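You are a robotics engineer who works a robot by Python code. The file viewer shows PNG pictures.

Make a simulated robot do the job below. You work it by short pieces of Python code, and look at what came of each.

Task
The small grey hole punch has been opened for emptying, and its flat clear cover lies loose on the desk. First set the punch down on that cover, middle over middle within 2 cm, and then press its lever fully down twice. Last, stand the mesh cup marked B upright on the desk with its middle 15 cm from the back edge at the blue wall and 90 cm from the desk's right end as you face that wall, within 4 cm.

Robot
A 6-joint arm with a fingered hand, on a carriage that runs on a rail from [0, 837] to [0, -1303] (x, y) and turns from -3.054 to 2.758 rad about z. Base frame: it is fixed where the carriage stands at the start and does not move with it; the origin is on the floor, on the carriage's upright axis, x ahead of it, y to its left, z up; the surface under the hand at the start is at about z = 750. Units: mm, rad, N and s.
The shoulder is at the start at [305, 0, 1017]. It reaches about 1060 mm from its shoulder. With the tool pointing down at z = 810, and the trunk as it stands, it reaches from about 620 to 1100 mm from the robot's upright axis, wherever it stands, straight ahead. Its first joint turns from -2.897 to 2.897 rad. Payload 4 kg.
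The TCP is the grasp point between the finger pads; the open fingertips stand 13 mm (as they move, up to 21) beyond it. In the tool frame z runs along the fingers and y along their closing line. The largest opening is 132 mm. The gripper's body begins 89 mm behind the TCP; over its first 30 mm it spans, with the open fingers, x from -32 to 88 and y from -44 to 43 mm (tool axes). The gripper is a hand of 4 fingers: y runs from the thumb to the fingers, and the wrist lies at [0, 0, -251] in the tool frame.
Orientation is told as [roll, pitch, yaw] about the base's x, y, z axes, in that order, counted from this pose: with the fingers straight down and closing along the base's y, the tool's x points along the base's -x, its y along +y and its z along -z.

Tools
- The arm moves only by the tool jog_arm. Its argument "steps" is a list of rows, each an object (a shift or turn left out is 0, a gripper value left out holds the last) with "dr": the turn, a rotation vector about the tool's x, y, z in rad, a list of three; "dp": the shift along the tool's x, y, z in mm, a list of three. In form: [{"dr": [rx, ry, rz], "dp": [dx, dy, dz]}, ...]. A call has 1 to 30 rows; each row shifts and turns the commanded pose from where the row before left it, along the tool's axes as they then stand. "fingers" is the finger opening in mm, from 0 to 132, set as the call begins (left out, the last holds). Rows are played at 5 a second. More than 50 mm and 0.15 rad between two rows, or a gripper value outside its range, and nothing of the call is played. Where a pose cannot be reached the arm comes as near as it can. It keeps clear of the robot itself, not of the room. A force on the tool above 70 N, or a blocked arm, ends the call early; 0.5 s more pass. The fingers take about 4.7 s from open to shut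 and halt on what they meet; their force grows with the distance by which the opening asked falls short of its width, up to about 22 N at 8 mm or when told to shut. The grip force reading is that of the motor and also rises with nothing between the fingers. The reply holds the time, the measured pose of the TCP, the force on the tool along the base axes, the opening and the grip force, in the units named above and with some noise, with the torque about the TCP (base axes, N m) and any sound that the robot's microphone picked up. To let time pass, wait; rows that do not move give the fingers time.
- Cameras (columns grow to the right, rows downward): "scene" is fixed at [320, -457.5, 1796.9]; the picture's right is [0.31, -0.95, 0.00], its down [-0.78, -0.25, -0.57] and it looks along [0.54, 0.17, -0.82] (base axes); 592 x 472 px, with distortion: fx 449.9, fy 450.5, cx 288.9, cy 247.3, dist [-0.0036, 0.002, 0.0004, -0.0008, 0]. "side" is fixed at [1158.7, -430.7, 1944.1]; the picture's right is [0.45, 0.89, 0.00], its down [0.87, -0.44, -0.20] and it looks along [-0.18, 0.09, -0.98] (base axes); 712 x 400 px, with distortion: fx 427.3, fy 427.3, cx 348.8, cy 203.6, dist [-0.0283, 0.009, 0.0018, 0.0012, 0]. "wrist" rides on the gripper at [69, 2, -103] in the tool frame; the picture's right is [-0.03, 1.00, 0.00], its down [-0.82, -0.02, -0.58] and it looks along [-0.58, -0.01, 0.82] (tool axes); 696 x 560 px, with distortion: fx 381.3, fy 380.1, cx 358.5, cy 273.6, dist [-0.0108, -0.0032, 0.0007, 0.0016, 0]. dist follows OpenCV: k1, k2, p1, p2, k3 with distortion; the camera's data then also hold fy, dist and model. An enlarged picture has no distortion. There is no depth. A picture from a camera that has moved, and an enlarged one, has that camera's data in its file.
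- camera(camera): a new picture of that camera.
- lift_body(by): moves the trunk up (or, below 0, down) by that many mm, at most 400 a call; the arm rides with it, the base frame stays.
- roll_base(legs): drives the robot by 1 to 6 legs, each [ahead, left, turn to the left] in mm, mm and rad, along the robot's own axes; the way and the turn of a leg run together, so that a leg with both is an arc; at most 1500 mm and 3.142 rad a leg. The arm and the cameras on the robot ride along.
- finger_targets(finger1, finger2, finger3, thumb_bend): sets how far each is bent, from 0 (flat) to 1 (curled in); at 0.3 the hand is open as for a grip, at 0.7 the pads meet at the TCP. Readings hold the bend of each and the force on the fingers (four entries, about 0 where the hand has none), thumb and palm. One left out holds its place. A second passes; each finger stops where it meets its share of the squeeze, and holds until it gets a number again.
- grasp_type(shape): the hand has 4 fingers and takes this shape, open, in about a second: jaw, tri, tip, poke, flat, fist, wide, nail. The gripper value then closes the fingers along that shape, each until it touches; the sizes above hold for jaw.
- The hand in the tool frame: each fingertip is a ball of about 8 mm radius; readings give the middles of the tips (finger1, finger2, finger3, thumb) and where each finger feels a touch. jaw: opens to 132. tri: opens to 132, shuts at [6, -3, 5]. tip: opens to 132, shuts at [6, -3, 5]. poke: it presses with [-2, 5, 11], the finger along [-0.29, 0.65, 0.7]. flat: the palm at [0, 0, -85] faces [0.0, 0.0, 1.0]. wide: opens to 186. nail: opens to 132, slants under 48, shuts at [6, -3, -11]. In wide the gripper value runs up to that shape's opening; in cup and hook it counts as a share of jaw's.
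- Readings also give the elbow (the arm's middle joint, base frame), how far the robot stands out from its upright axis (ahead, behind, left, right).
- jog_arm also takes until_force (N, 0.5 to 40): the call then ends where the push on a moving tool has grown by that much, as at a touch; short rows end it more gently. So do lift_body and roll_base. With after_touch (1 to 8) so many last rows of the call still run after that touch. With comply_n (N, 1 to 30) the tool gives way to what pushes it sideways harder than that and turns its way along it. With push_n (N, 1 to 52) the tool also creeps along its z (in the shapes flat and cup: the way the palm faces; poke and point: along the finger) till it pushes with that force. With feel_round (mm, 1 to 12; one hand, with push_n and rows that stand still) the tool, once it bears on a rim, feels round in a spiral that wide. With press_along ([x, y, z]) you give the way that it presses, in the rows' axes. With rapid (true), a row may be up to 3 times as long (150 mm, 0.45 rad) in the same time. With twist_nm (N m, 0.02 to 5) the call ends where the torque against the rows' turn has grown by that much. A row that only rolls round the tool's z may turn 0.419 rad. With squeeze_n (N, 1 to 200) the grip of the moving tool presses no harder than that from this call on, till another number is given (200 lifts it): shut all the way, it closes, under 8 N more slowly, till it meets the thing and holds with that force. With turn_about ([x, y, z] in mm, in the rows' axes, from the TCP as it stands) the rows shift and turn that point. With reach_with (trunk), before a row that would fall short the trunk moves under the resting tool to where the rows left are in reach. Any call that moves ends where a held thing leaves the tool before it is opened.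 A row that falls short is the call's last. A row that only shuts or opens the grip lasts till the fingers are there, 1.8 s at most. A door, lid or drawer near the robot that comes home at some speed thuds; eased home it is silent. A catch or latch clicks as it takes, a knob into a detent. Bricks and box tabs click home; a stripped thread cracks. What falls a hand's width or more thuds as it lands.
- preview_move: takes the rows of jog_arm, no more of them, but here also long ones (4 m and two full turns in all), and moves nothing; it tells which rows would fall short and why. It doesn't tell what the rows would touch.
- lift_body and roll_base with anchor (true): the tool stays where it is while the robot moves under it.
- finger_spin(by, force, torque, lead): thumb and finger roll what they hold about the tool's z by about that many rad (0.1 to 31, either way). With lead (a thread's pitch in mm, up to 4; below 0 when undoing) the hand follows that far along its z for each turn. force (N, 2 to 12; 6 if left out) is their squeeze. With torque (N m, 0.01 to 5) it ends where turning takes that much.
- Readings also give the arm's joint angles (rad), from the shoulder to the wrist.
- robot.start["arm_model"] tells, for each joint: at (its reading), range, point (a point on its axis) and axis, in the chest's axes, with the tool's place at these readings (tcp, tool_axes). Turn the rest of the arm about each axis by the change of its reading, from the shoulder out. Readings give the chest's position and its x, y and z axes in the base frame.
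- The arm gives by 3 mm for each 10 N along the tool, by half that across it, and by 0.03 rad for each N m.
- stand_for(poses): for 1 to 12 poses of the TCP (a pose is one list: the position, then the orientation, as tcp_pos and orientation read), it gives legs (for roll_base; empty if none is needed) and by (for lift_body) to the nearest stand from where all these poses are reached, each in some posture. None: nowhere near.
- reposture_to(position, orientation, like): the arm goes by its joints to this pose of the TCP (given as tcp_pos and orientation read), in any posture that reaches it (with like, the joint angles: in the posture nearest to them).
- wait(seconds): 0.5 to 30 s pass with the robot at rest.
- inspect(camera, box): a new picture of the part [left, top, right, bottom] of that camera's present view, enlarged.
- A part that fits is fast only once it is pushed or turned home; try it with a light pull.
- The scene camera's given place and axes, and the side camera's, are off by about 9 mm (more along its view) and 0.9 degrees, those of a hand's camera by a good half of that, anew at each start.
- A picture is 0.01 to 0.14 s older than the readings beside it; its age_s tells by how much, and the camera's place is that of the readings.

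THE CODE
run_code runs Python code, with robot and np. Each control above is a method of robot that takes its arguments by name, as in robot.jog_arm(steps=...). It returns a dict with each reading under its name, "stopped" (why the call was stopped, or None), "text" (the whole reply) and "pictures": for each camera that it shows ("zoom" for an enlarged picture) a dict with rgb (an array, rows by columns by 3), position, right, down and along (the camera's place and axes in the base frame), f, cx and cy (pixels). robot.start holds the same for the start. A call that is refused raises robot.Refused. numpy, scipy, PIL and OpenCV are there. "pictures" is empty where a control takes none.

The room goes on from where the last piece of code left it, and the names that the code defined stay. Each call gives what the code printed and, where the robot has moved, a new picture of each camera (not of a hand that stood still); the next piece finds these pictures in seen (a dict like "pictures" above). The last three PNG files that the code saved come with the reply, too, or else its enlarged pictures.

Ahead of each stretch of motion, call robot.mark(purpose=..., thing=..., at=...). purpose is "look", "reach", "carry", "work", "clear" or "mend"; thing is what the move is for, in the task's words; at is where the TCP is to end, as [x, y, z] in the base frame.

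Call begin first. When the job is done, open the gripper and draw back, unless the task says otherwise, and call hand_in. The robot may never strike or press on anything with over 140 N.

Request:
begin()

```text
The code runs in /workdir/runs/start0.
time_s: 0.0
tcp_pos: [703.4, 254.2, 985.9]
orientation: [-0.001, 0.0, -0.001]
force: [-0.2, 0.1, 0.5]
ft_torque: [0.0, 0.0, -0.04]
gripper_width: 131.9
grip_force: 0.1
shape: jaw
bend: [0.3, 0.3, 0.3, 0.3]
finger forces: [0.0, 0.0, 0.1, 0.1, 0.0, 0.0]
fingertips: [[18.1, 74.0, 4.9], [-18.2, 73.8, 5.5], [-18.3, -74.1, 5.4], [17.7, -74.1, 4.8]]
joint angles: [-0.567, 0.243, 0.0, 1.934, 0.0, 0.963, -1.005]
elbow: [424.6, 74.0, 1420.3]
trunk travel left (down, up): [-332.0, 296.0]
robot x, y, heading: [1.0, 2.7, 0.001]
stands out: [766.0, 300.0, 1067.0, 1533.0]
chest position: [306.1, -0.8, 1017.5]
chest axes: [[1.0, 0.0, 0.0], [0.0, 1.0, 0.0], [0.0, 0.0, 1.0]]
at 0 s; pictures: scene, wrist, side
```

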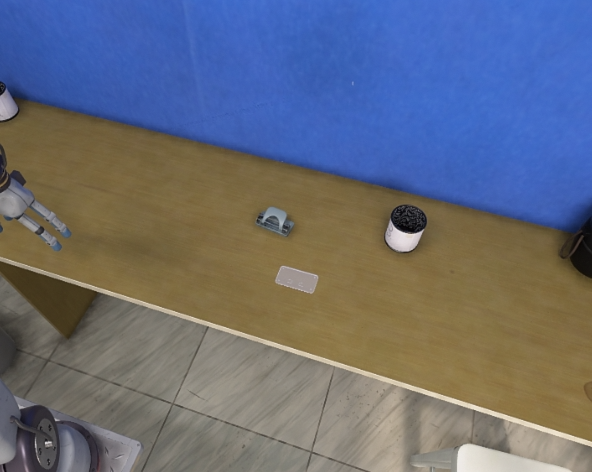

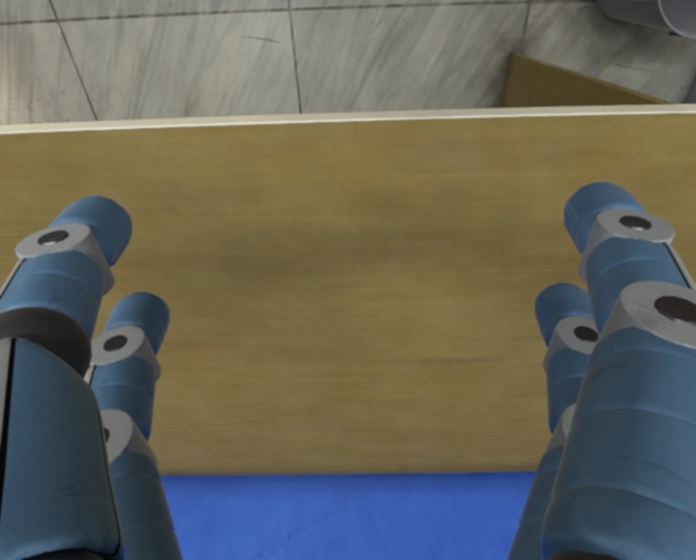

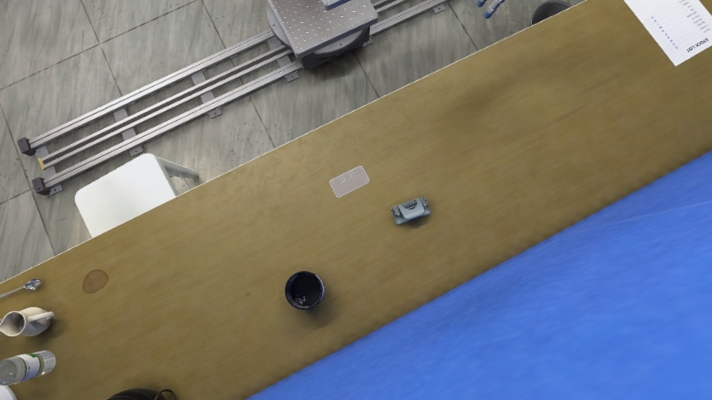

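```python
import numpy as np, cv2
from PIL import Image
print({k:(v if k!='pictures' else None) for k,v in robot.start.items() if k!='text'})
for k,p in robot.start['pictures'].items():
    print(k,{a:b for a,b in p.items() if a!='rgb'})
Z={}
def zoom(cam,box,name):
    r=robot.inspect(camera=cam,box=box)
    p=r['pictures']['zoom']; Z[name]=p
    Image.fromarray(p['rgb']).save(name+'.png')
    print(name,p['rgb'].shape,{a:b for a,b in p.items() if a!='rgb'})
    return p
zoom('scene',[235,190,335,305],'s_punch')
zoom('side',[320,150,440,240],'d_punch')
zoom('scene',[365,190,455,265],'s_cup')
```

```text
{'stopped': None, 'time_s': 0.0, 'tcp_pos': [703.4, 254.2, 985.9], 'orientation': [-0.001, 0.0, -0.001], 'force': [-0.2, 0.1, 0.5], 'ft_torque': [0.0, 0.0, -0.04], 'gripper_width': 131.9, 'grip_force': 0.1, 'shape': 'jaw', 'bend': [0.3, 0.3, 0.3, 0.3], 'finger forces': [0.0, 0.0, 0.1, 0.1, 0.0, 0.0], 'fingertips': [[18.1, 74.0, 4.9], [-18.2, 73.8, 5.5], [-18.3, -74.1, 5.4], [17.7, -74.1, 4.8]], 'joint angles': [-0.567, 0.243, 0.0, 1.934, 0.0, 0.963, -1.005], 'elbow': [424.6, 74.0, 1420.3], 'trunk travel left (down, up)': [-332.0, 296.0], 'robot x, y, heading': [1.0, 2.7, 0.001], 'stands out': [766.0, 300.0, 1067.0, 1533.0], 'chest position': [306.1, -0.8, 1017.5], 'chest axes': [[1.0, 0.0, 0.0], [0.0, 1.0, 0.0], [0.0, 0.0, 1.0]], 'pictures': None, 'arm_model': {'at': [-0.56706, 0.24312, 0.0, 1.93435, 0.00052, 0.96395, -1.00444], 'range': [[-2.86234, 2.86234], [-1.46608, 2.05949], [0.0, 0.0], [0.03491, 2.56563], [-2.86234, 2.86234], [-2.00713, 2.00713], [-3.00197, 3.00197]], 'point': [[0.0, 0.0, -162.5], [0.0, 0.0, 0.0], [25.8, 16.4, 123.5], [118.9, 75.7, 401.9], [221.5, 141.1, 366.2], [398.7, 253.9, 220.4], [398.7, 253.9, 150.4]], 'axis': [[0.0, 0.0, -1.0], [-0.5371, 0.8435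, 0.0], [0.0, 0.0, 0.0], [-0.5371, 0.8435, 0.0], [0.693, 0.4413, -0.5701], [-0.5368, 0.8437, 0.0005], [-0.0001, 0.0006, -1.0]], 'slides': [False, False, False, False, False, False, False], 'tcp': [398.7, 254.0, -30.9], 'tool_axes': [[-1.0, -0.0003, 0.0001], [-0.0003, 1.0, 0.0006], [-0.0001, 0.0006, -1.0]]}}
scene {'position': array([ 320. , -457.5, 1796.9]), 'right': array([ 0.3063, -0.9519,  0.    ]), 'down': array([-0.7836, -0.2521, -0.5679]), 'along': array([ 0.5406,  0.1739, -0.8231]), 'f': 449.9, 'cx': 288.9, 'cy': 247.3, 'fy': 450.5, 'dist': array([-0.0036,  0.002 ,  0.0004, -0.0008,  0.    ]), 'model': 'radial', 'age_s': 0.107}
wrist {'position': array([ 634.9,  256. , 1087.4]), 'right': array([0.0252, 0.9997, 0.0017]), 'down': array([ 0.8163, -0.0216,  0.5772]), 'along': array([ 0.5771, -0.0132, -0.8166]), 'f': 381.3, 'cx': 358.5, 'cy': 273.6, 'fy': 380.1, 'dist': array([-0.0108, -0.0032,  0.0007,  0.0016,  0.    ]), 'model': 'radial', 'age_s': 0.042}
side {'position': array([1158.7, -430.7, 1944.1]), 'right': array([0.4532, 0.8914, 0.    ]), 'down': array([ 0.874 , -0.4443, -0.1966]), 'along': array([-0.1753,  0.0891, -0.9805]), 'f': 427.3, 'cx': 348.8, 'cy': 203.6, 'fy': 427.3, 'dist': array([-0.0283,  0.009 ,  0.0018,  0.0012,  0.    ]), 'model': 'radial', 'age_s': 0.097}
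s_punch (476, 592, 3) {'position': array([ 320. , -457.5, 1796.9]), 'right': array([ 0.3063, -0.9519,  0.    ]), 'down': array([-0.7836, -0.2521, -0.5679]), 'along': array([ 0.5406,  0.1739, -0.8231]), 'f': 1865.5, 'cx': 312.1, 'cy': 237.3, 'age_s': 0.107}
d_punch (398, 712, 3) {'position': array([1158.7, -430.7, 1944.1]), 'right': array([0.4532, 0.8914, 0.    ]), 'down': array([ 0.874 , -0.4443, -0.1966]), 'along': array([-0.1753,  0.0891, -0.9805]), 'f': 1885.3, 'cx': 218.2, 'cy': 237.1, 'age_s': 0.097}
s_cup (476, 592, 3) {'position': array([ 320. , -457.5, 1796.9]), 'right': array([ 0.3063, -0.9519,  0.    ]), 'down': array([-0.7836, -0.2521, -0.5679]), 'along': array([ 0.5406,  0.1739, -0.8231]), 'f': 2855.6, 'cx': -473.5, 'cy': 363.8, 'age_s': 0.107}
at 0 s; pictures: s_punch.png, d_punch.png, s_cup.png
```

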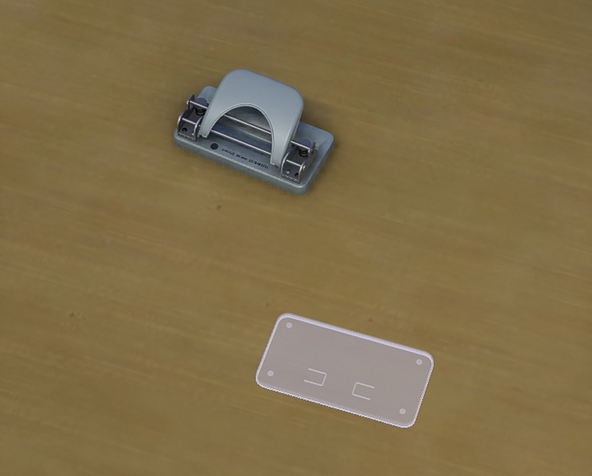

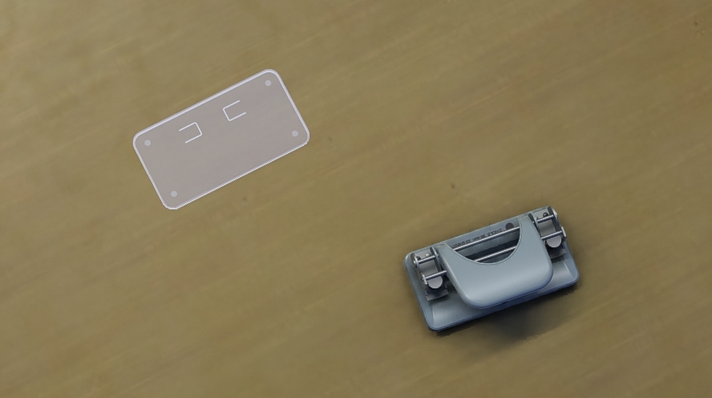

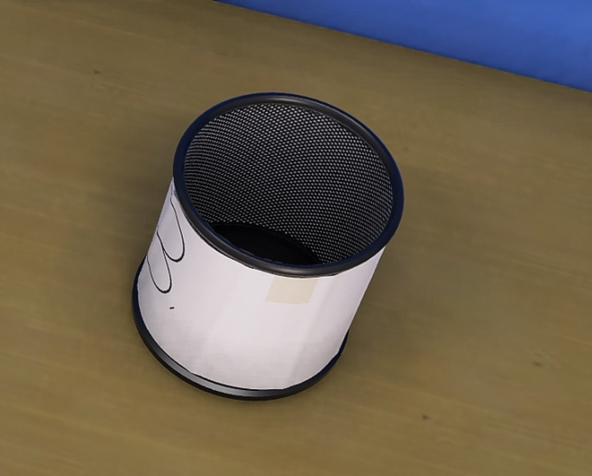

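```python
zoom('scene',[0,65,80,135],'s_cup2')
zoom('scene',[245,195,305,245],'s_punch2')
zoom('side',[380,185,445,235],'d_punch2')
```

```text
s_cup2 (476, 592, 3) {'position': array([ 320. , -457.5, 1796.9]), 'right': array([ 0.3063, -0.9519,  0.    ]), 'down': array([-0.7836, -0.2521, -0.5679]), 'along': array([ 0.5406,  0.1739, -0.8231]), 'f': 3057.2, 'cx': 1987.0, 'cy': 1238.8, 'age_s': 0.107}
s_punch2 (476, 592, 3) {'position': array([ 320. , -457.5, 1796.9]), 'right': array([ 0.3063, -0.9519,  0.    ]), 'down': array([-0.7836, -0.2521, -0.5679]), 'along': array([ 0.5406,  0.1739, -0.8231]), 'f': 4288.2, 'cx': 428.5, 'cy': 497.6, 'age_s': 0.107}
d_punch2 (398, 712, 3) {'position': array([1158.7, -430.7, 1944.1]), 'right': array([0.4532, 0.8914, 0.    ]), 'down': array([ 0.874 , -0.4443, -0.1966]), 'along': array([-0.1753,  0.0891, -0.9805]), 'f': 3395.5, 'cx': -150.8, 'cy': 148.1, 'age_s': 0.097}
at 0 s; pictures: s_cup2.png, s_punch2.png, d_punch2.png
```

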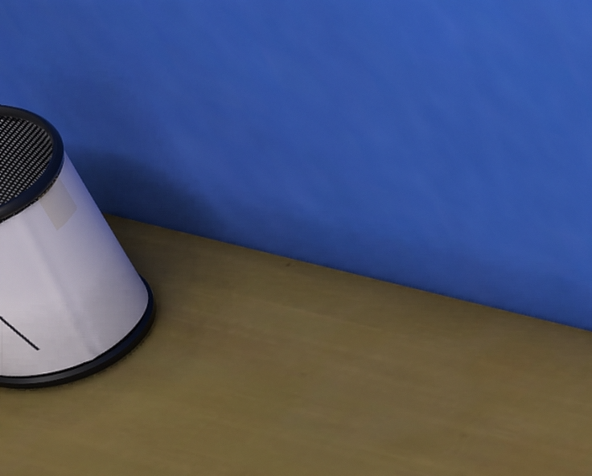

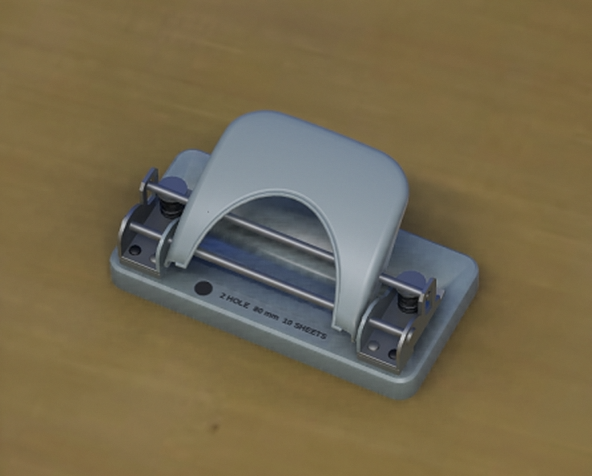

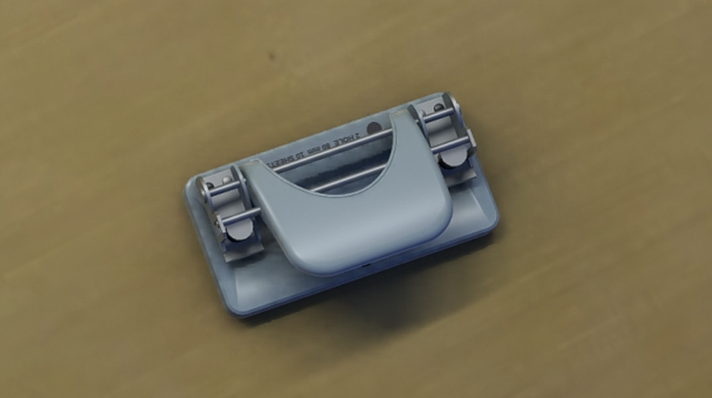

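```python
zoom('scene',[400,200,592,472],'s_right')
zoom('side',[0,230,260,400],'d_right')
zoom('side',[500,0,712,160],'d_left')
```

```text
s_right (476, 592, 3) {'position': array([ 320. , -457.5, 1796.9]), 'right': array([ 0.3063, -0.9519,  0.    ]), 'down': array([-0.7836, -0.2521, -0.5679]), 'along': array([ 0.5406,  0.1739, -0.8231]), 'f': 787.1, 'cx': 52.3, 'cy': 82.9, 'age_s': 0.107}
d_right (398, 712, 3) {'position': array([1158.7, -430.7, 1944.1]), 'right': array([0.4532, 0.8914, 0.    ]), 'down': array([ 0.874 , -0.4443, -0.1966]), 'along': array([-0.1753,  0.0891, -0.9805]), 'f': 981.7, 'cx': 860.8, 'cy': -60.6, 'age_s': 0.097}
d_left (398, 712, 3) {'position': array([1158.7, -430.7, 1944.1]), 'right': array([0.4532, 0.8914, 0.    ]), 'down': array([ 0.874 , -0.4443, -0.1966]), 'along': array([-0.1753,  0.0891, -0.9805]), 'f': 1033.6, 'cx': -194.5, 'cy': 503.8, 'age_s': 0.097}
at 0 s; pictures: s_right.png, d_right.png, d_left.png
```

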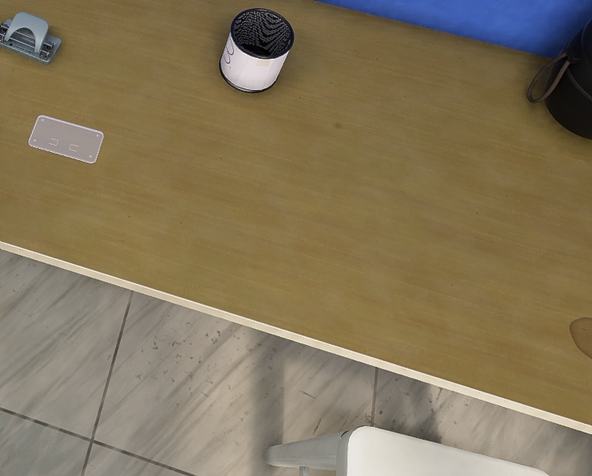

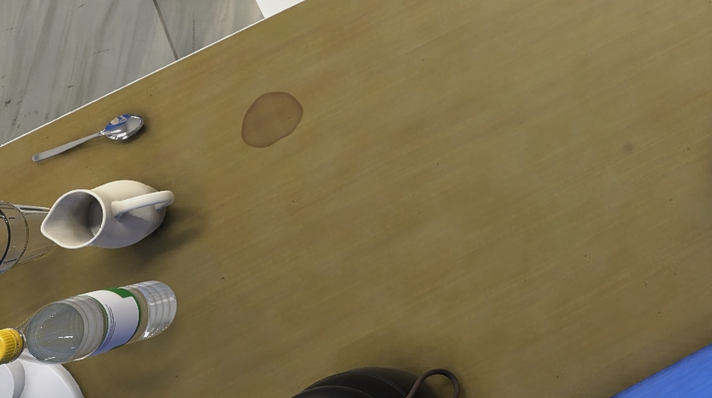

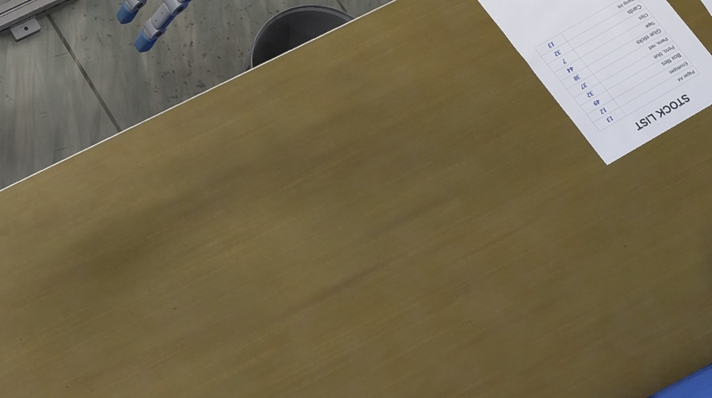

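```python
def ray(p,u,v):
    fx=p['f']; fy=p.get('fy',fx)
    if 'dist' in p and p['dist'] is not None:
        K=np.array([[fx,0,p['cx']],[0,fy,p['cy']],[0,0,1.]])
        x,y=cv2.undistortPoints(np.array([[[u,v]]],float),K,np.array(p['dist'],float))[0,0]
    else:
        x,y=(u-p['cx'])/fx,(v-p['cy'])/fy
    d=np.array(p['along'])+x*np.array(p['right'])+y*np.array(p['down'])
    return np.array(p['position'],float),d/np.linalg.norm(d)
def onz(p,u,v,z=750):
    o,d=ray(p,u,v); return o+d*(z-o[2])/d[2]
def proj(p,X):
    X=np.atleast_2d(X)-p['position']
    c=np.stack([X@p['right'],X@p['down'],X@p['along']],1)
    fx=p['f']; fy=p.get('fy',fx)
    K=np.array([[fx,0,p['cx']],[0,fy,p['cy']],[0,0,1.]])
    d=np.array(p['dist'],float) if 'dist' in p else np.zeros(5)
    return cv2.projectPoints(c.reshape(-1,1,3),np.zeros(3),np.zeros(3),K,d)[0].reshape(-1,2)
def tri(*obs):
    A=np.zeros((3,3));b=np.zeros(3);R=[]
    for p,u,v in obs:
        o,d=ray(p,u,v);M=np.eye(3)-np.outer(d,d);A+=M;b+=M@o;R.append((o,M))
    X=np.linalg.solve(A,b);return X,[float(np.linalg.norm(M@(X-o))) for o,M in R]
np.set_printoptions(precision=1,suppress=True)
S=robot.start['pictures']['scene'];D=robot.start['pictures']['side'];W=robot.start['pictures']['wrist']
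sp,dp=Z['s_punch'],Z['d_punch']
# cover dots
for a,b in [((289,325),(294.5,133)),((419,362),(174,193.5)),((402.5,411),(147.5,143)),((270,373),(268,83))]:
    print(onz(sp,*a),onz(dp,*b),tri((sp,*a),(dp,*b)))
print('front edge S',[onz(S,*q) for q in [(0,258),(300,351),(590,441)]])
print('back edge S',[onz(S,*q) for q in [(20,99),(300,166),(565,231)]])
print('front edge D',[onz(D,*q) for q in [(0,282),(300,136),(585,0)]])
print('back edge D',[onz(D,*q) for q in [(250,398),(500,266),(711,152)]])
print('W front',[onz(W,*q) for q in [(0,134),(348,122),(695,113)]],'back',[onz(W,*q) for q in [(165,476),(530,472)]])
print('cup',onz(D,305,290,850),onz(S,408,219,850),tri((D,305,290),(S,408,219)))
print('punch',tri((Z['s_punch2'],204,288),(Z['d_punch2'],374,128)))
```

```text
[ 935.9 -243.3  750. ] [ 906.  -246.3  750. ] (array([ 913.9, -251.6,  787.5]), [0.5478082125446483, 0.5478082125446307])
[ 934.9 -332.9  750. ] [ 906.5 -334.7  750. ] (array([ 914. , -337.3,  785.6]), [0.2136414328646557, 0.21364143286466183])
[ 896.6 -332.9  750. ] [ 868.5 -334.9  750. ] (array([ 877.1, -337.4,  785.5]), [0.35116371071460295, 0.3511637107148199])
[ 897.3 -243.1  750. ] [ 868.  -246.3  750. ] (array([ 876.9, -251.3,  786.9]), [0.6534822022493739, 0.6534822022493649])
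front edge S [array([727.4, 517.4, 750. ]), array([ 723.7, -356.1,  750. ]), array([  720.8, -1020. ,   750. ])]
back edge S [array([1333.7,  902.1,  750. ]), array([1321.9, -172.9,  750. ]), array([1308.4, -982.8,  750. ])]
front edge D [array([  700.6, -1293. ,   750. ]), array([ 698.6, -358.4,  750. ]), array([693.9, 652. , 750. ])]
back edge D [array([1291.1, -789.4,  750. ]), array([1292.6,  -28.1,  750. ]), array([1290.9,  705.9,  750. ])]
W front [array([715.4, -58.6, 750. ]), array([715.4, 245.6, 750. ]), array([714.4, 537.7, 750. ])] back [array([1300.5, -100.7,  750. ]), array([1302.2,  535.9,  750. ])]
cup [1110.4 -529.7  850. ] [1127.  -532.6  850. ] (array([1111.2, -529.6,  868.3]), [1.5762637327165905, 1.5762637327167155])
punch (array([1029.1, -160.8,  794.9]), [0.6219798874272086, 0.6219798874272219])
at 0 s; pictures: none, as the robot has not moved
```

```python
zoom('scene',[0,195,90,265],'s_f0')
zoom('side',[455,0,535,45],'d_f0')
Image.fromarray(W['rgb']).resize((1392,1120),Image.LANCZOS).save('w0.png')
```

```text
s_f0 (476, 592, 3) {'position': array([ 320. , -457.5, 1796.9]), 'right': array([ 0.3, -1. ,  0. ]), 'down': array([-0.8, -0.3, -0.6]), 'along': array([ 0.5,  0.2, -0.8]), 'f': 2961.3, 'cx': 1900.6, 'cy': 352.2, 'age_s': 0.107}
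d_f0 (398, 712, 3) {'position': array([1158.7, -430.7, 1944.1]), 'right': array([0.5, 0.9, 0. ]), 'down': array([ 0.9, -0.4, -0.2]), 'along': array([-0.2,  0.1, -1. ]), 'f': 3660.9, 'cx': -906.9, 'cy': 1766.4, 'age_s': 0.097}
at 0 s; pictures: s_f0.png, d_f0.png, w0.png
```

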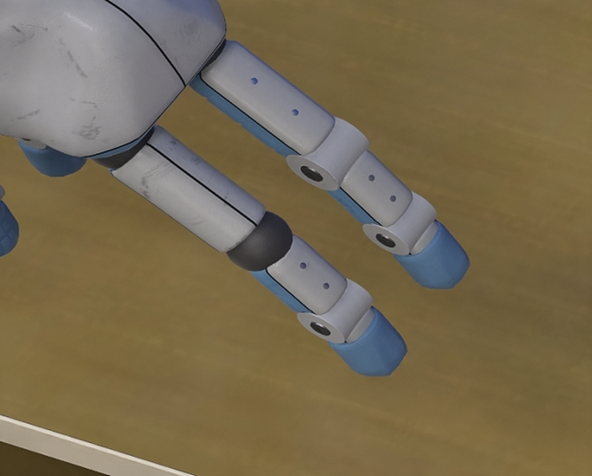

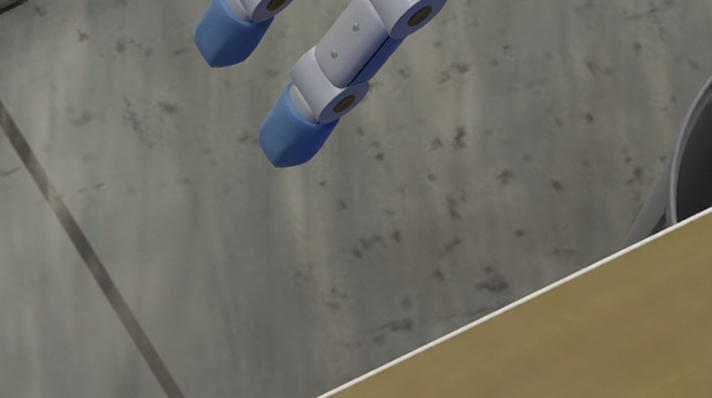

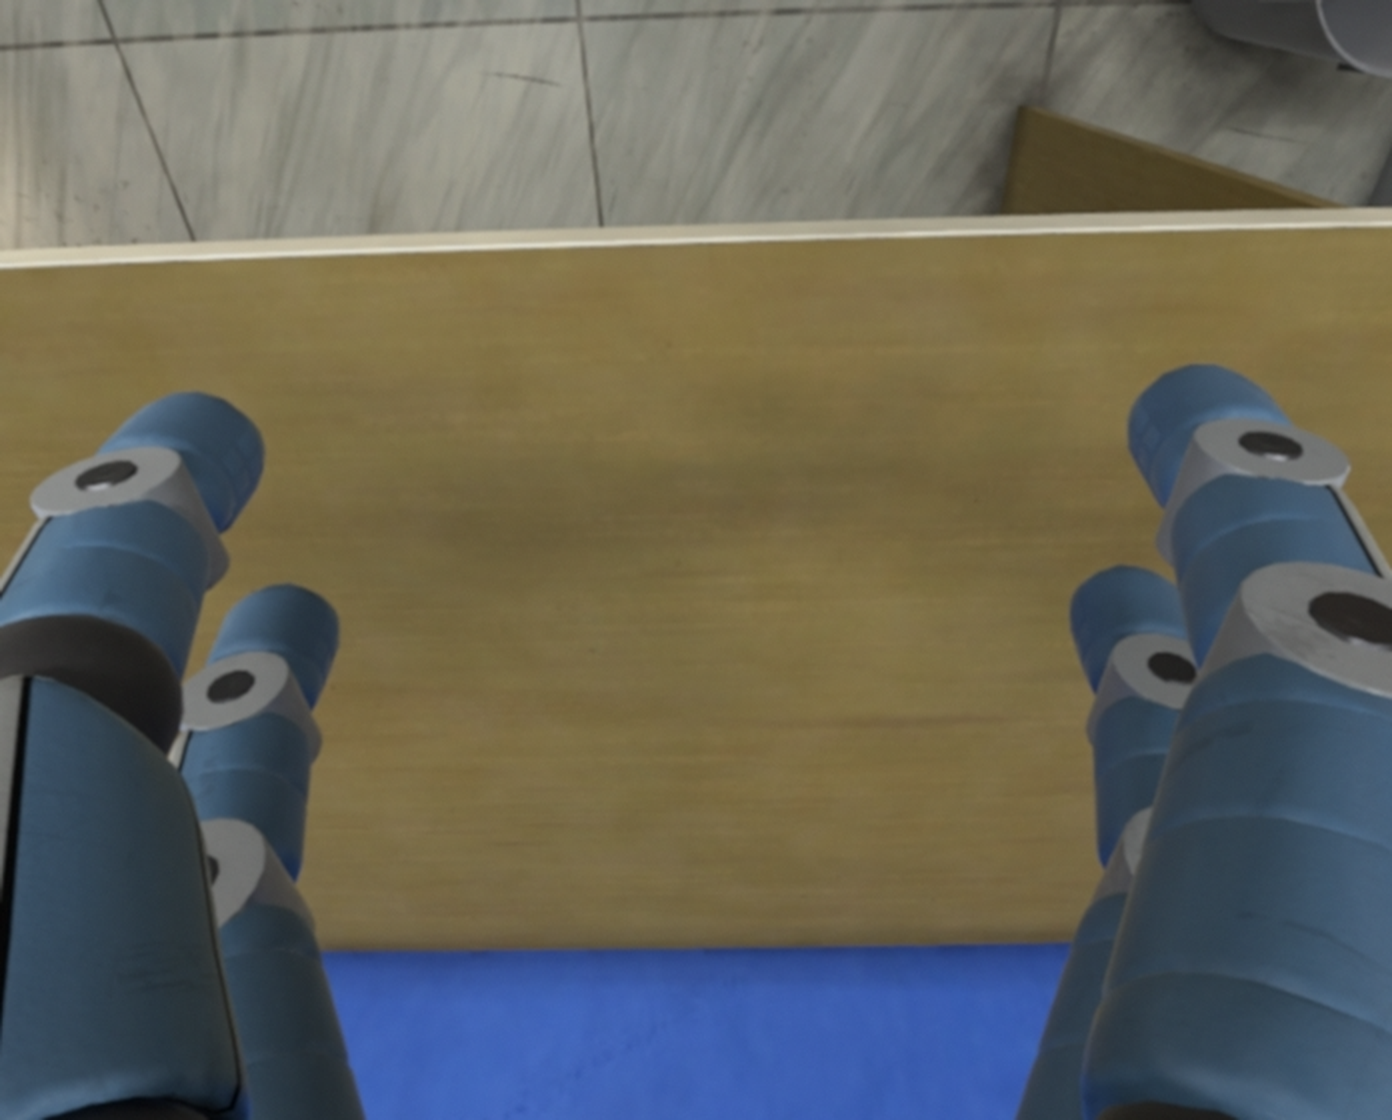

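```python
from scipy.spatial.transform import Rotation as Rot
from scipy.optimize import least_squares
np.set_printoptions(precision=2,suppress=True)
R0=np.diag([-1.,1,-1])
def Rof(o): return Rot.from_euler('xyz',o).as_matrix()@R0
def oof(R): return Rot.from_matrix(R@R0).as_euler('xyz')
def tips(r): return np.array(r['tcp_pos'])+np.array(r['fingertips'])@Rof(r['orientation']).T
T0=tips(robot.start);print(T0)
print(proj(Z['s_f0'],T0));print(proj(Z['d_f0'],T0));print(proj(W,T0)*2+.5)
print(onz(W,512,53,0),onz(S,68,338,0))
for pose in [[1040,-160,765,0,0,0],[900,-290,765,0,0,0],[1110,-530,830,0,0,0],[1150,-830,830,0,0,0],[1150,-830,830,0,-0.4,0]]:
    print(pose,robot.stand_for(poses=[pose])['text'])
```

```text
[[685.37 328.21 980.93]
 [721.67 327.98 980.33]
 [721.63 180.08 980.57]
 [685.63 180.11 981.17]]
[[ 28.03 290.39]
 [ 97.42 210.64]
 [467.53 317.09]
 [404.93 400.56]]
[[ 637.67 -110.92]
 [ 700.47  -13.53]
 [ 271.79  187.59]
 [ 210.43   88.99]]
[[1201.73  404.4 ]
 [1130.18  589.4 ]
 [ 312.39  606.79]
 [ 234.46  430.16]]
[739.09 636.43   0.  ] [765.94 674.09   0.  ]
[1040, -160, 765, 0, 0, 0] legs: [[0.0, -75.3, 0.0]]
by: -100.0
[900, -290, 765, 0, 0, 0] legs: [[0.0, -75.3, 0.0]]
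by: 0.0
[1110, -530, 830, 0, 0, 0] legs: None
by: None
[1150, -830, 830, 0, 0, 0] legs: None
by: None
[1150, -830, 830, 0, -0.4, 0] legs: [[-0.2, -750.0, 0.0]]
by: 0.0
at 0 s; pictures: scene, wrist, side
```

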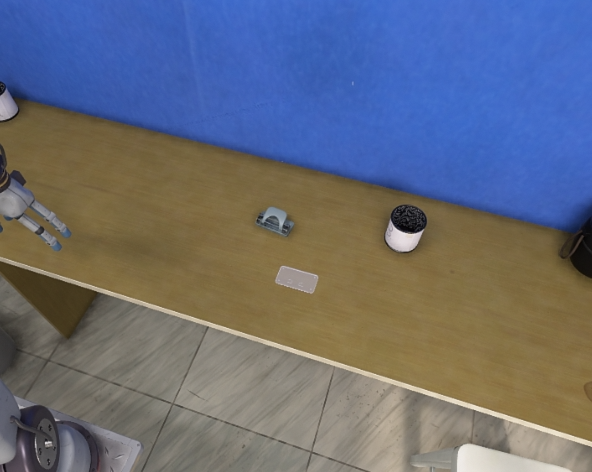

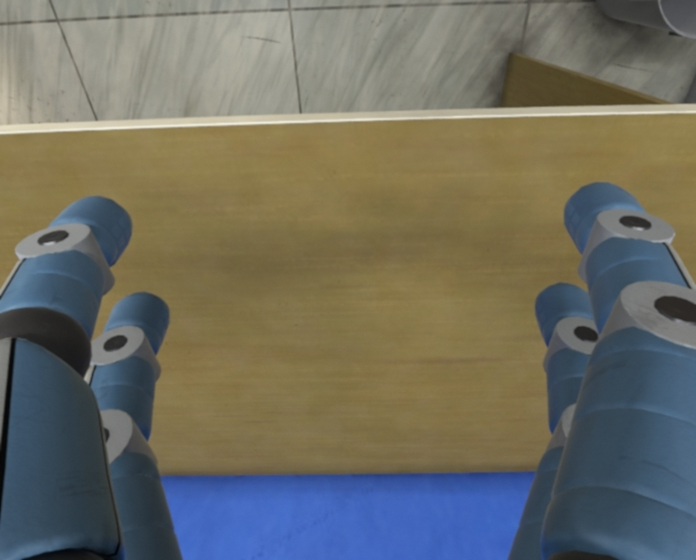

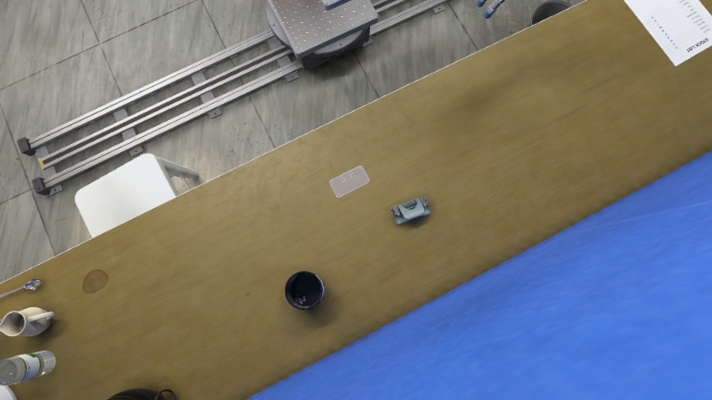

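```python
def corr(p,c):
    q=dict(p); A=np.stack([p['right'],p['down'],p['along']],1)
    q['position']=np.array(p['position'])+A@c[:3]
    B=A@Rot.from_rotvec(c[3:6]).as_matrix()
    q['right'],q['down'],q['along']=B[:,0],B[:,1],B[:,2]; return q
def edge_pts(p,a,b,kind,n=14,h=7):
    im=p['rgb'].astype(float); out=[]
    for t in np.linspace(0,1,n):
        u=int(round(a[0]+t*(b[0]-a[0])));v=int(round(a[1]+t*(b[1]-a[1])))
        lo=max(v-h,0);hi=min(v+h+1,im.shape[0]);col=im[lo:hi,u]
        if kind=='blue': s=col[:,2]-col[:,0]; g=np.abs(np.diff(s))
        elif kind=='up': g=np.diff(col[:,2])
        else: g=-np.diff(col[:,2])
        k=int(np.argmax(g));i=np.arange(max(k-1,0),min(k+2,len(g)));w=np.clip(g[i],0,None)
        out.append((u,lo+0.5+float((i*w).sum()/w.sum())))
    return out
LINES=[]
for cam,p,a,b,kind,nm in [('scene',S,(10,261),(585,439),'up','front'),('scene',S,(30,101),(555,229),'blue','back'),
  ('side',D,(210,181),(520,30),'dn','front'),('side',D,(5,280),(80,243),'dn','front'),('side',D,(265,390),(705,155),'blue','back'),
  ('wrist',W,(5,134),(690,113),'dn','front'),('wrist',W,(175,476),(520,472),'blue','back')]:
    e=edge_pts(p,a,b,kind,n=8); LINES+= [(cam,p,u,v,nm) for u,v in e]
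    print(cam,nm,np.array([onz(p,u,v)[0] for u,v in e]))
KNOWN=[('scene',Z['s_f0'],442,263,T0[2],2),('scene',Z['s_f0'],380,350,T0[3],2),('side',Z['d_f0'],287,141,T0[2],2),('side',Z['d_f0'],221,42,T0[3],2)]
for (u,v),X in zip([(1190,425),(1120,612),(288,632),(200,452)],T0): KNOWN.append(('wrist',W,u/2-.25,v/2-.25,X,2))
PTS={}
for i,(a,b) in enumerate([((289,325),(294.5,133)),((419,362),(174,193.5)),((402.5,411),(147.5,143)),((270,373),(268,83))]):
    PTS['dot%d'%i]=dict(obs=[('scene',sp,*a),('side',dp,*b)],h=1.5)
PTS['pdot']=dict(obs=[('scene',Z['s_punch2'],204,288),('side',Z['d_punch2'],374,128)])
PTS['leg']=dict(obs=[('scene',S,68,338),('wrist',W,511.5,52.5)],z=0,s=4)
CAL={}
def BA(zprior=(750,3)):
    names=list(PTS)
    x0=np.r_[np.zeros(18),750,712,1305,0,np.concatenate([tri(*[o[1:] for o in PTS[n]['obs']])[0] for n in names])]
    def res(x):
        C={'scene':x[0:6],'side':x[6:12],'wrist':x[12:18]};zd,xf,xb,sl=x[18:22];r=[]
        for k,s in (('scene',1),('side',1),('wrist',.55)):
            r+=list(C[k][:3]/(s*np.array([6,6,10])));r+=list(C[k][3:]/(s*0.011))
        r+=[(zd-zprior[0])/zprior[1],sl/0.003]
        for cam,p,u,v,nm in LINES:
            X=onz(corr(p,C[cam]),u,v,zd); r.append((X[0]-sl*X[1]-(xf if nm=='front' else xb))/2.5)
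        for cam,p,u,v,X,s in KNOWN:
            o,d=ray(corr(p,C[cam]),u,v); r+=list(np.cross(d,X-o)/s)
        for i,n in enumerate(names):
            X=x[22+3*i:25+3*i];P=PTS[n]
            for cam,p,u,v in P['obs']:
                o,d=ray(corr(p,C[cam]),u,v); r+=list(np.cross(d,X-o)/P.get('s',0.8))
            if 'h' in P: r.append((X[2]-zd-P['h'])/1)
            if 'z' in P: r.append((X[2]-P['z'])/1)
        return np.array(r)
    s=least_squares(res,x0,x_scale='jac');x=s.x
    CAL.update(scene=x[0:6],side=x[6:12],wrist=x[12:18])
    sd=np.sqrt(np.diag(np.linalg.inv(s.jac.T@s.jac)))
    for k in CAL: print(k,CAL[k][:3],np.degrees(CAL[k][3:]))
    print('cost',s.cost,'desk',x[18:21],x[21]*1000,sd[18:21])
    for i,n in enumerate(names): PTS[n]['X']=x[22+3*i:25+3*i];print(n,PTS[n]['X'],sd[22+3*i:25+3*i])
BA()
cs=lambda n:corr(Z[n],CAL['scene']);cd=lambda n:corr(Z[n],CAL['side'])
a,b=cs('s_punch2'),cd('d_punch2')
for nm,u,v in [('pinL',(173,186),(454,153)),('pinR',(411,282),(238,228)),('rod2Lend',(143,186),(472,138)),('rod2Rend',(431,298),(219,222)),('rod1Lend',(125,226),(455,109)),('rod1Rend',(407,334),(206,193)),('archtop',(285,192),(335,195)),('levfrontL',(178,265),(401,111)),('levfrontR',(343,331),(249,162))]:
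    print(nm,tri((a,*u),(b,*v)))
for q in [(183,184),(447,88),(503,226),(233,322)]: print(onz(b,*q,758))
for q in [(300,272),(330,275),(380,257),(440,235),(452,205),(280,248)]: print('lever',onz(b,*q,800))
```

```text
scene front [732.01 729.77 728.94 726.76 725.3  724.05 722.63 721.4 ]
scene back [1337.55 1333.46 1329.34 1322.96 1319.92 1316.95 1314.23 1309.26]
side front [701.91 701.05 701.17 699.64 699.35 699.11 698.99 698.2 ]
side front [705.13 705.03 704.8  705.26 704.13 704.55 704.23 704.18]
side back [1287.26 1285.91 1286.51 1285.62 1285.74 1285.3  1284.91 1286.24]
wrist front [715.2  715.15 714.75 714.76 714.6  714.35 714.32 714.07]
wrist back [1298.6  1297.14 1298.08 1297.11 1298.6  1297.93 1297.41 1299.8 ]
scene [-2.03  1.87  3.43] [-0.7   0.38 -0.45]
side [-0.98  2.   -0.89] [-0.54 -0.12  0.1 ]
wrist [ 3.03 -4.04  1.43] [-0.3  0.  -0. ]
cost 6.135129175427876 desk [ 750.69  712.93 1296.15] -0.2552796259209389 [2.27 1.35 3.77]
dot0 [ 917.62 -256.32  752.38] [2.18 2.53 2.38]
dot1 [ 917.76 -344.36  752.25] [2.31 2.86 2.39]
dot2 [ 880.02 -344.5   752.31] [2.21 2.84 2.39]
dot3 [ 879.82 -256.15  752.31] [2.07 2.5  2.38]
pdot [1035.71 -162.66  757.48] [2.53 2.34 2.74]
leg [741.28 638.13   0.02] [4.26 4.07 1.  ]
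pinL (array([1057.95, -145.45,  773.15]), [0.07278498101535297, 0.07278498101524253])
pinR (array([1046.88, -224.94,  772.34]), [0.40736827143092486, 0.4073682714309811])
rod2Lend (array([1056.  , -136.69,  771.87]), [0.1271678560760618, 0.12716785607604134])
rod2Rend (array([1042.22, -231.39,  773.76]), [0.8742128898126293, 0.8742128898126486])
rod1Lend (array([1043.64, -135.45,  766.74]), [0.3606388533332028, 0.3606388533331761])
rod1Rend (array([1030.51, -228.79,  769.29]), [0.12734802108804388, 0.12734802108800425])
archtop (array([1053.24, -188.2 ,  790.65]), [5.043132423403564, 5.043132423403606])
levfrontL (array([1035.62, -153.93,  765.85]), [0.9480401365193125, 0.9480401365193273])
levfrontR (array([1027.35, -209.76,  766.75]), [0.02254376805219923, 0.022543768052198133])
[1022.7  -232.71  758.  ]
[1034.82 -132.46  758.  ]
[1087.54 -138.95  758.  ]
[1074.28 -240.27  758.  ]
lever [1072.57 -218.63  800.  ]
lever [1078.12 -210.02  800.  ]
lever [1080.42 -191.88  800.  ]
lever [1083.06 -170.    800.  ]
lever [1075.82 -161.32  800.  ]
lever [1062.19 -220.76  800.  ]
at 0 s; pictures: none, as the robot has not moved
```

```python
from scipy.interpolate import PchipInterpolator
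from scipy.spatial.transform import Slerp
Sc,Dc=corr(S,CAL['scene']),corr(D,CAL['side'])
print('plate',tri((Sc,141,442),(Dc,297,55)),'stool',tri((Sc,462,446),(Dc,151,153)),'foot',onz(Sc,413,460,0),onz(Dc,198,174,0))
last=robot.start
def pose(r=None):
    r=r or last; return np.array(r['tcp_pos'],float),Rof(r['orientation'])
def rows_from(poses,start=None):
    p,R=start or pose(); out=[]
    for q,Q in poses:
        out.append({'dp':[float(t) for t in R.T@(q-p)],'dr':[float(t) for t in Rot.from_matrix(R.T@Q).as_rotvec()]});p,R=q,Q
    return out
def path(way,v=42,w=0.12,start=None,nmin=2):
    p,R=start or pose()
    P=np.array([p]+[np.array(a,float) for a,_ in way]);Rs=Rot.from_matrix([R]+[Rof(o) for _,o in way])
    seg=[max(np.linalg.norm(P[i+1]-P[i])/v,(Rs[i].inv()*Rs[i+1]).magnitude()/w,1e-3) for i in range(len(way))]
    t=np.r_[0,np.cumsum(seg)];f=PchipInterpolator(t,P);sl=Slerp(t,Rs)
    n=max(int(np.ceil(t[-1]))+2,nmin)
    while True:
        wt=np.minimum(1,np.minimum(np.arange(1,n+1),np.arange(n,0,-1))/3.);s=np.clip(np.cumsum(wt)/wt.sum()*t[-1],0,t[-1])
        rows=rows_from([(f(x),sl(x).as_matrix()) for x in s],(p,R))
        if max(np.linalg.norm(r['dp']) for r in rows)<49.5 and max(np.linalg.norm(r['dr']) for r in rows)<0.148: return rows
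        n+=1
def show(r):
    for k in ['stopped','time_s','tcp_pos','orientation','force','ft_torque','gripper_width','grip_force','finger forces','fingertips','joint angles','robot x, y, heading']: print(k,r.get(k))
    for k in r:
        if k not in robot.start: print('*',k,r[k])
def jog(rows,quiet=False,**kw):
    global last
    last=robot.jog_arm(steps=rows,**kw)
    if not quiet: show(last)
    return last
rows=path([([1050,-185,860],[0,0,-0.125])])
print(len(rows),robot.preview_move(steps=rows+[{'dp':[-5,0,90]}])['text'])
```

```text
plate (array([ 429.26, -182.6 ,  741.6 ]), [81.9395642537108, 81.93956425371074]) stool (array([ 595.07, -750.55,  824.77]), [7.902461444129447, 7.902461444129472]) foot [ 724.37 -820.39    0.  ] [ 376.51 -837.82    0.  ]
16 every row is in reach
fingertips at the last pose, as now bent (base frame): [[1048.0, -109.0, 765.0], [1083.0, -114.0, 765.0], [1065.0, -261.0, 765.0], [1029.0, -256.0, 765.0]]
at 0 s; pictures: scene, wrist, side
```

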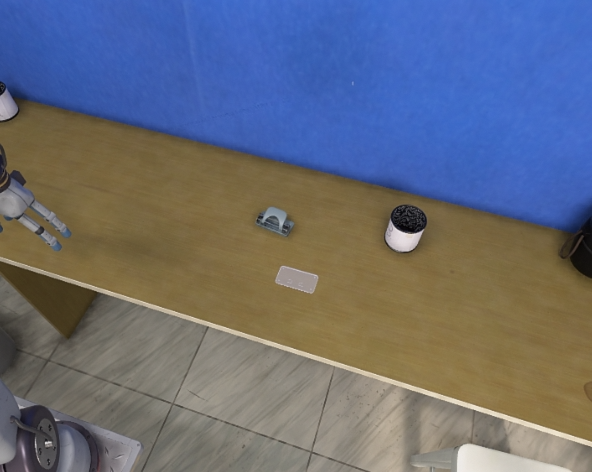

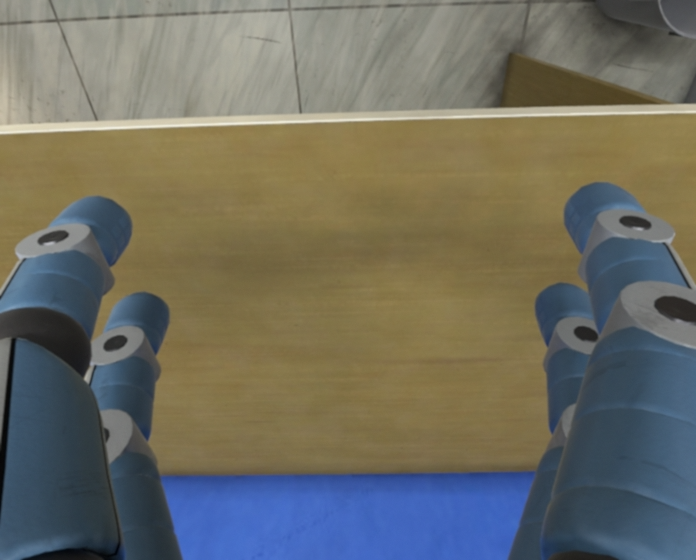

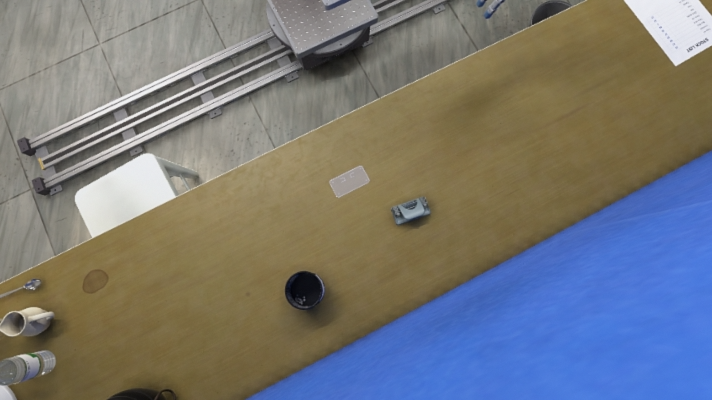

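```python
robot.mark(purpose='reach',thing='small grey hole punch',at=[1055,-186,770])
jog(path([([1030,-160,880],[0,0,-0.12]),([1053,-186,830],[0,0,-0.125])]),fingers=120)
r1=last
zoom('wrist',[200,120,520,380],'w1z');zoom('scene',[215,140,335,250],'s1z');zoom('side',[370,170,470,250],'d1z');None
```

```text
stopped None
time_s 4.0
tcp_pos [1054.0, -185.3, 827.8]
orientation [0.001, 0.007, -0.12]
force [0.3, 0.8, -0.4]
ft_torque [-0.04, 0.0, 0.03]
gripper_width 118.0
grip_force 0.0
finger forces [0.1, 0.0, 0.0, 0.0, 0.0, 0.1]
fingertips [[17.9, 68.4, 5.8], [-18.1, 68.0, 5.0], [-18.2, -68.0, 5.3], [17.5, -66.9, 4.8]]
joint angles [0.244, 1.143, 0.0, 0.738, 0.002, 1.267, -1.695]
robot x, y, heading [1.0, 2.7, 0.001]
* joints allow a turn about the tool's z of [4.712, -1.222]
w1z (562, 696, 3) {'position': array([ 986.4, -175.2,  930.9]), 'right': array([0.14, 0.99, 0.  ]), 'down': array([ 0.81, -0.12,  0.57]), 'along': array([ 0.57, -0.08, -0.82]), 'f': 817.2, 'cx': 345.7, 'cy': 332.3, 'age_s': 0.028}
s1z (476, 592, 3) {'position': array([ 320. , -457.5, 1796.9]), 'right': array([ 0.31, -0.95,  0.  ]), 'down': array([-0.78, -0.25, -0.57]), 'along': array([ 0.54,  0.17, -0.82]), 'f': 1949.5, 'cx': 355.8, 'cy': 464.4, 'age_s': 0.093}
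d1z (398, 712, 3) {'position': array([1158.7, -430.7, 1944.1]), 'right': array([0.45, 0.89, 0.  ]), 'down': array([ 0.87, -0.44, -0.2 ]), 'along': array([-0.18,  0.09, -0.98]), 'f': 2119.5, 'cx': 2.4, 'cy': 167.3, 'age_s': 0.082}
at 4 s; pictures: scene, wrist, side, w1z.png, s1z.png, d1z.png
```

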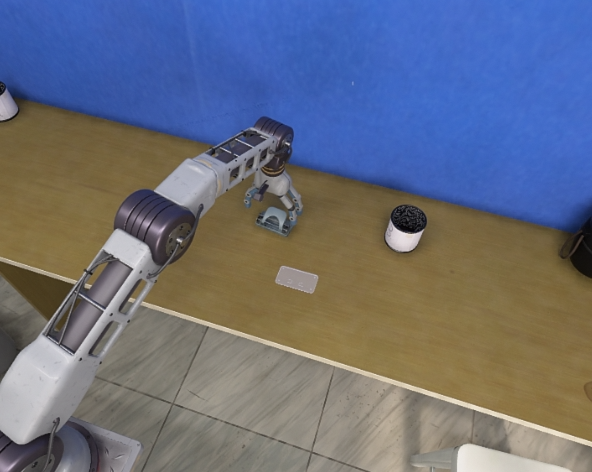

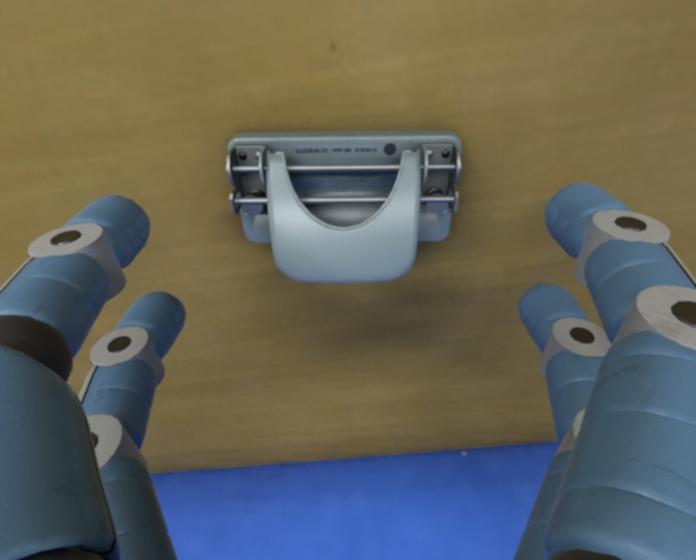

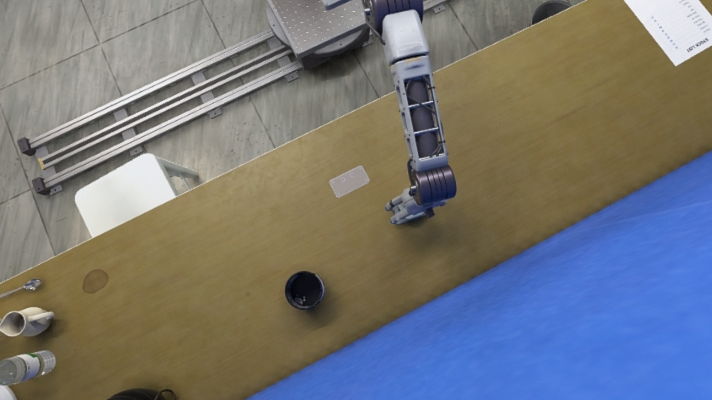

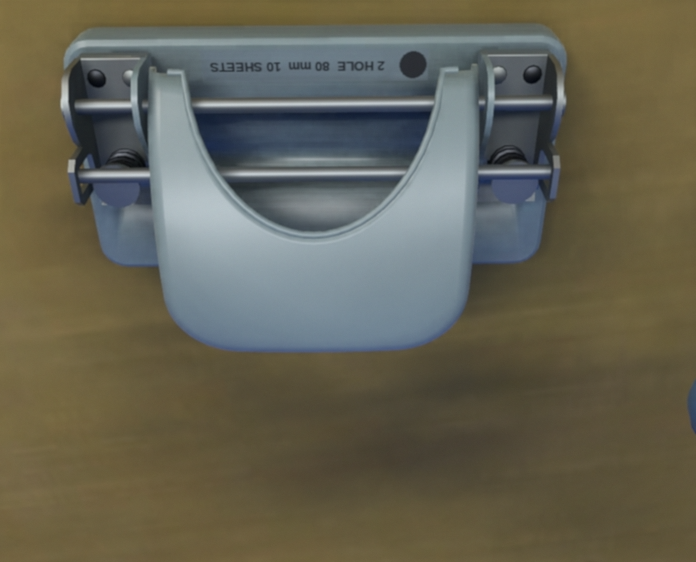

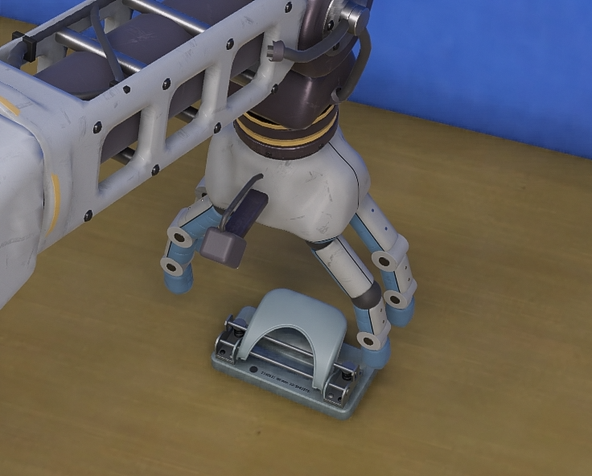

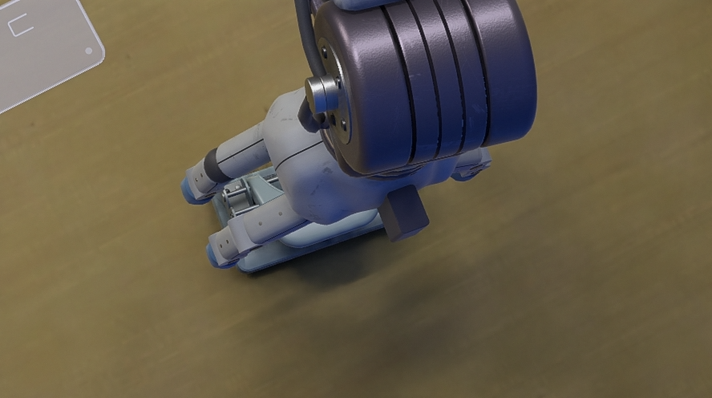

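```python
T1=tips(r1);W1=r1['pictures']['wrist'];wz=Z['w1z']
KNOWN+=[('scene',Z['s1z'],179,281,T1[0],2),('scene',Z['s1z'],399,313,T1[2],2),('scene',Z['s1z'],374,355,T1[3],2),('side',Z['d1z'],196,190,T1[3],2.5),('side',Z['d1z'],222,254,T1[2],2.5)]
for (u,v),X in zip([(575,212),(544,307),(161,315),(121,224)],T1): KNOWN.append(('wrist',W1,u,v,X,2))
LINES+=[('wrist',W1,u,v,'back') for u,v in edge_pts(W1,(165,472),(545,443),'blue',n=5)]
PTS['pdot']['obs'].append(('wrist',wz,413,64))
s2,d2=Z['s_punch2'],Z['d_punch2']
PTS['speck']=dict(obs=[('scene',s2,214,428),('side',d2,272,56),('wrist',W1,333.5,46.5)],h=0)
PTS['rivL']=dict(obs=[('scene',s2,135,250),('side',d2,439,108),('wrist',wz,533,74)])
PTS['rivR']=dict(obs=[('scene',s2,393,354),('wrist',wz,96,77)])
PTS['rod2L']=dict(obs=[('scene',s2,143,186),('side',d2,472,138),('wrist',wz,559,173)],s=1.2)
PTS['rod2R']=dict(obs=[('scene',s2,433,299),('side',d2,217,223),('wrist',wz,70,176)],s=1.2)
PTS['rod1L']=dict(obs=[('scene',s2,122,225),('side',d2,459,108),('wrist',wz,565,103)],s=1.2)
PTS['rod1R']=dict(obs=[('scene',s2,410,335),('side',d2,204,194),('wrist',wz,62,106)],s=1.2)
BA()
cw=lambda n:corr(Z[n],CAL['wrist'])
w=cw('w1z');a,b=cs('s_punch2'),cd('d_punch2')
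zb=PTS['pdot']['X'][2]
for nm,q,z in [('front bottom',(150,26),751),('front bottom',(500,24),751),('front top',(150,40),zb),('front top',(500,38),zb),('rear',(130,266),zb-1),('rear',(500,263),zb-1),('R',(64,55),zb-1),('R',(100,240),zb-1),('L',(566,52),zb-1),('L',(541,240),zb-1)]: print(nm,onz(w,*q,z))
for z in (785,790,795,800): print(z,'lever rear',onz(w,318,351,z),onz(b,380,258,z),onz(a,325,128,z))
print('arch',tri((w,316,232),(b,343,194),(a,290,198)))
```

```text
Traceback (most recent call last):
  File "code10", line 1, in <module>
    T1=tips(r1);W1=r1['pictures']['wrist'];wz=Z['w1z']
                   ~~~~~~~~~~~~~~^^^^^^^^^
KeyError: 'wrist'
at 4 s; pictures: none, as the robot has not moved
```

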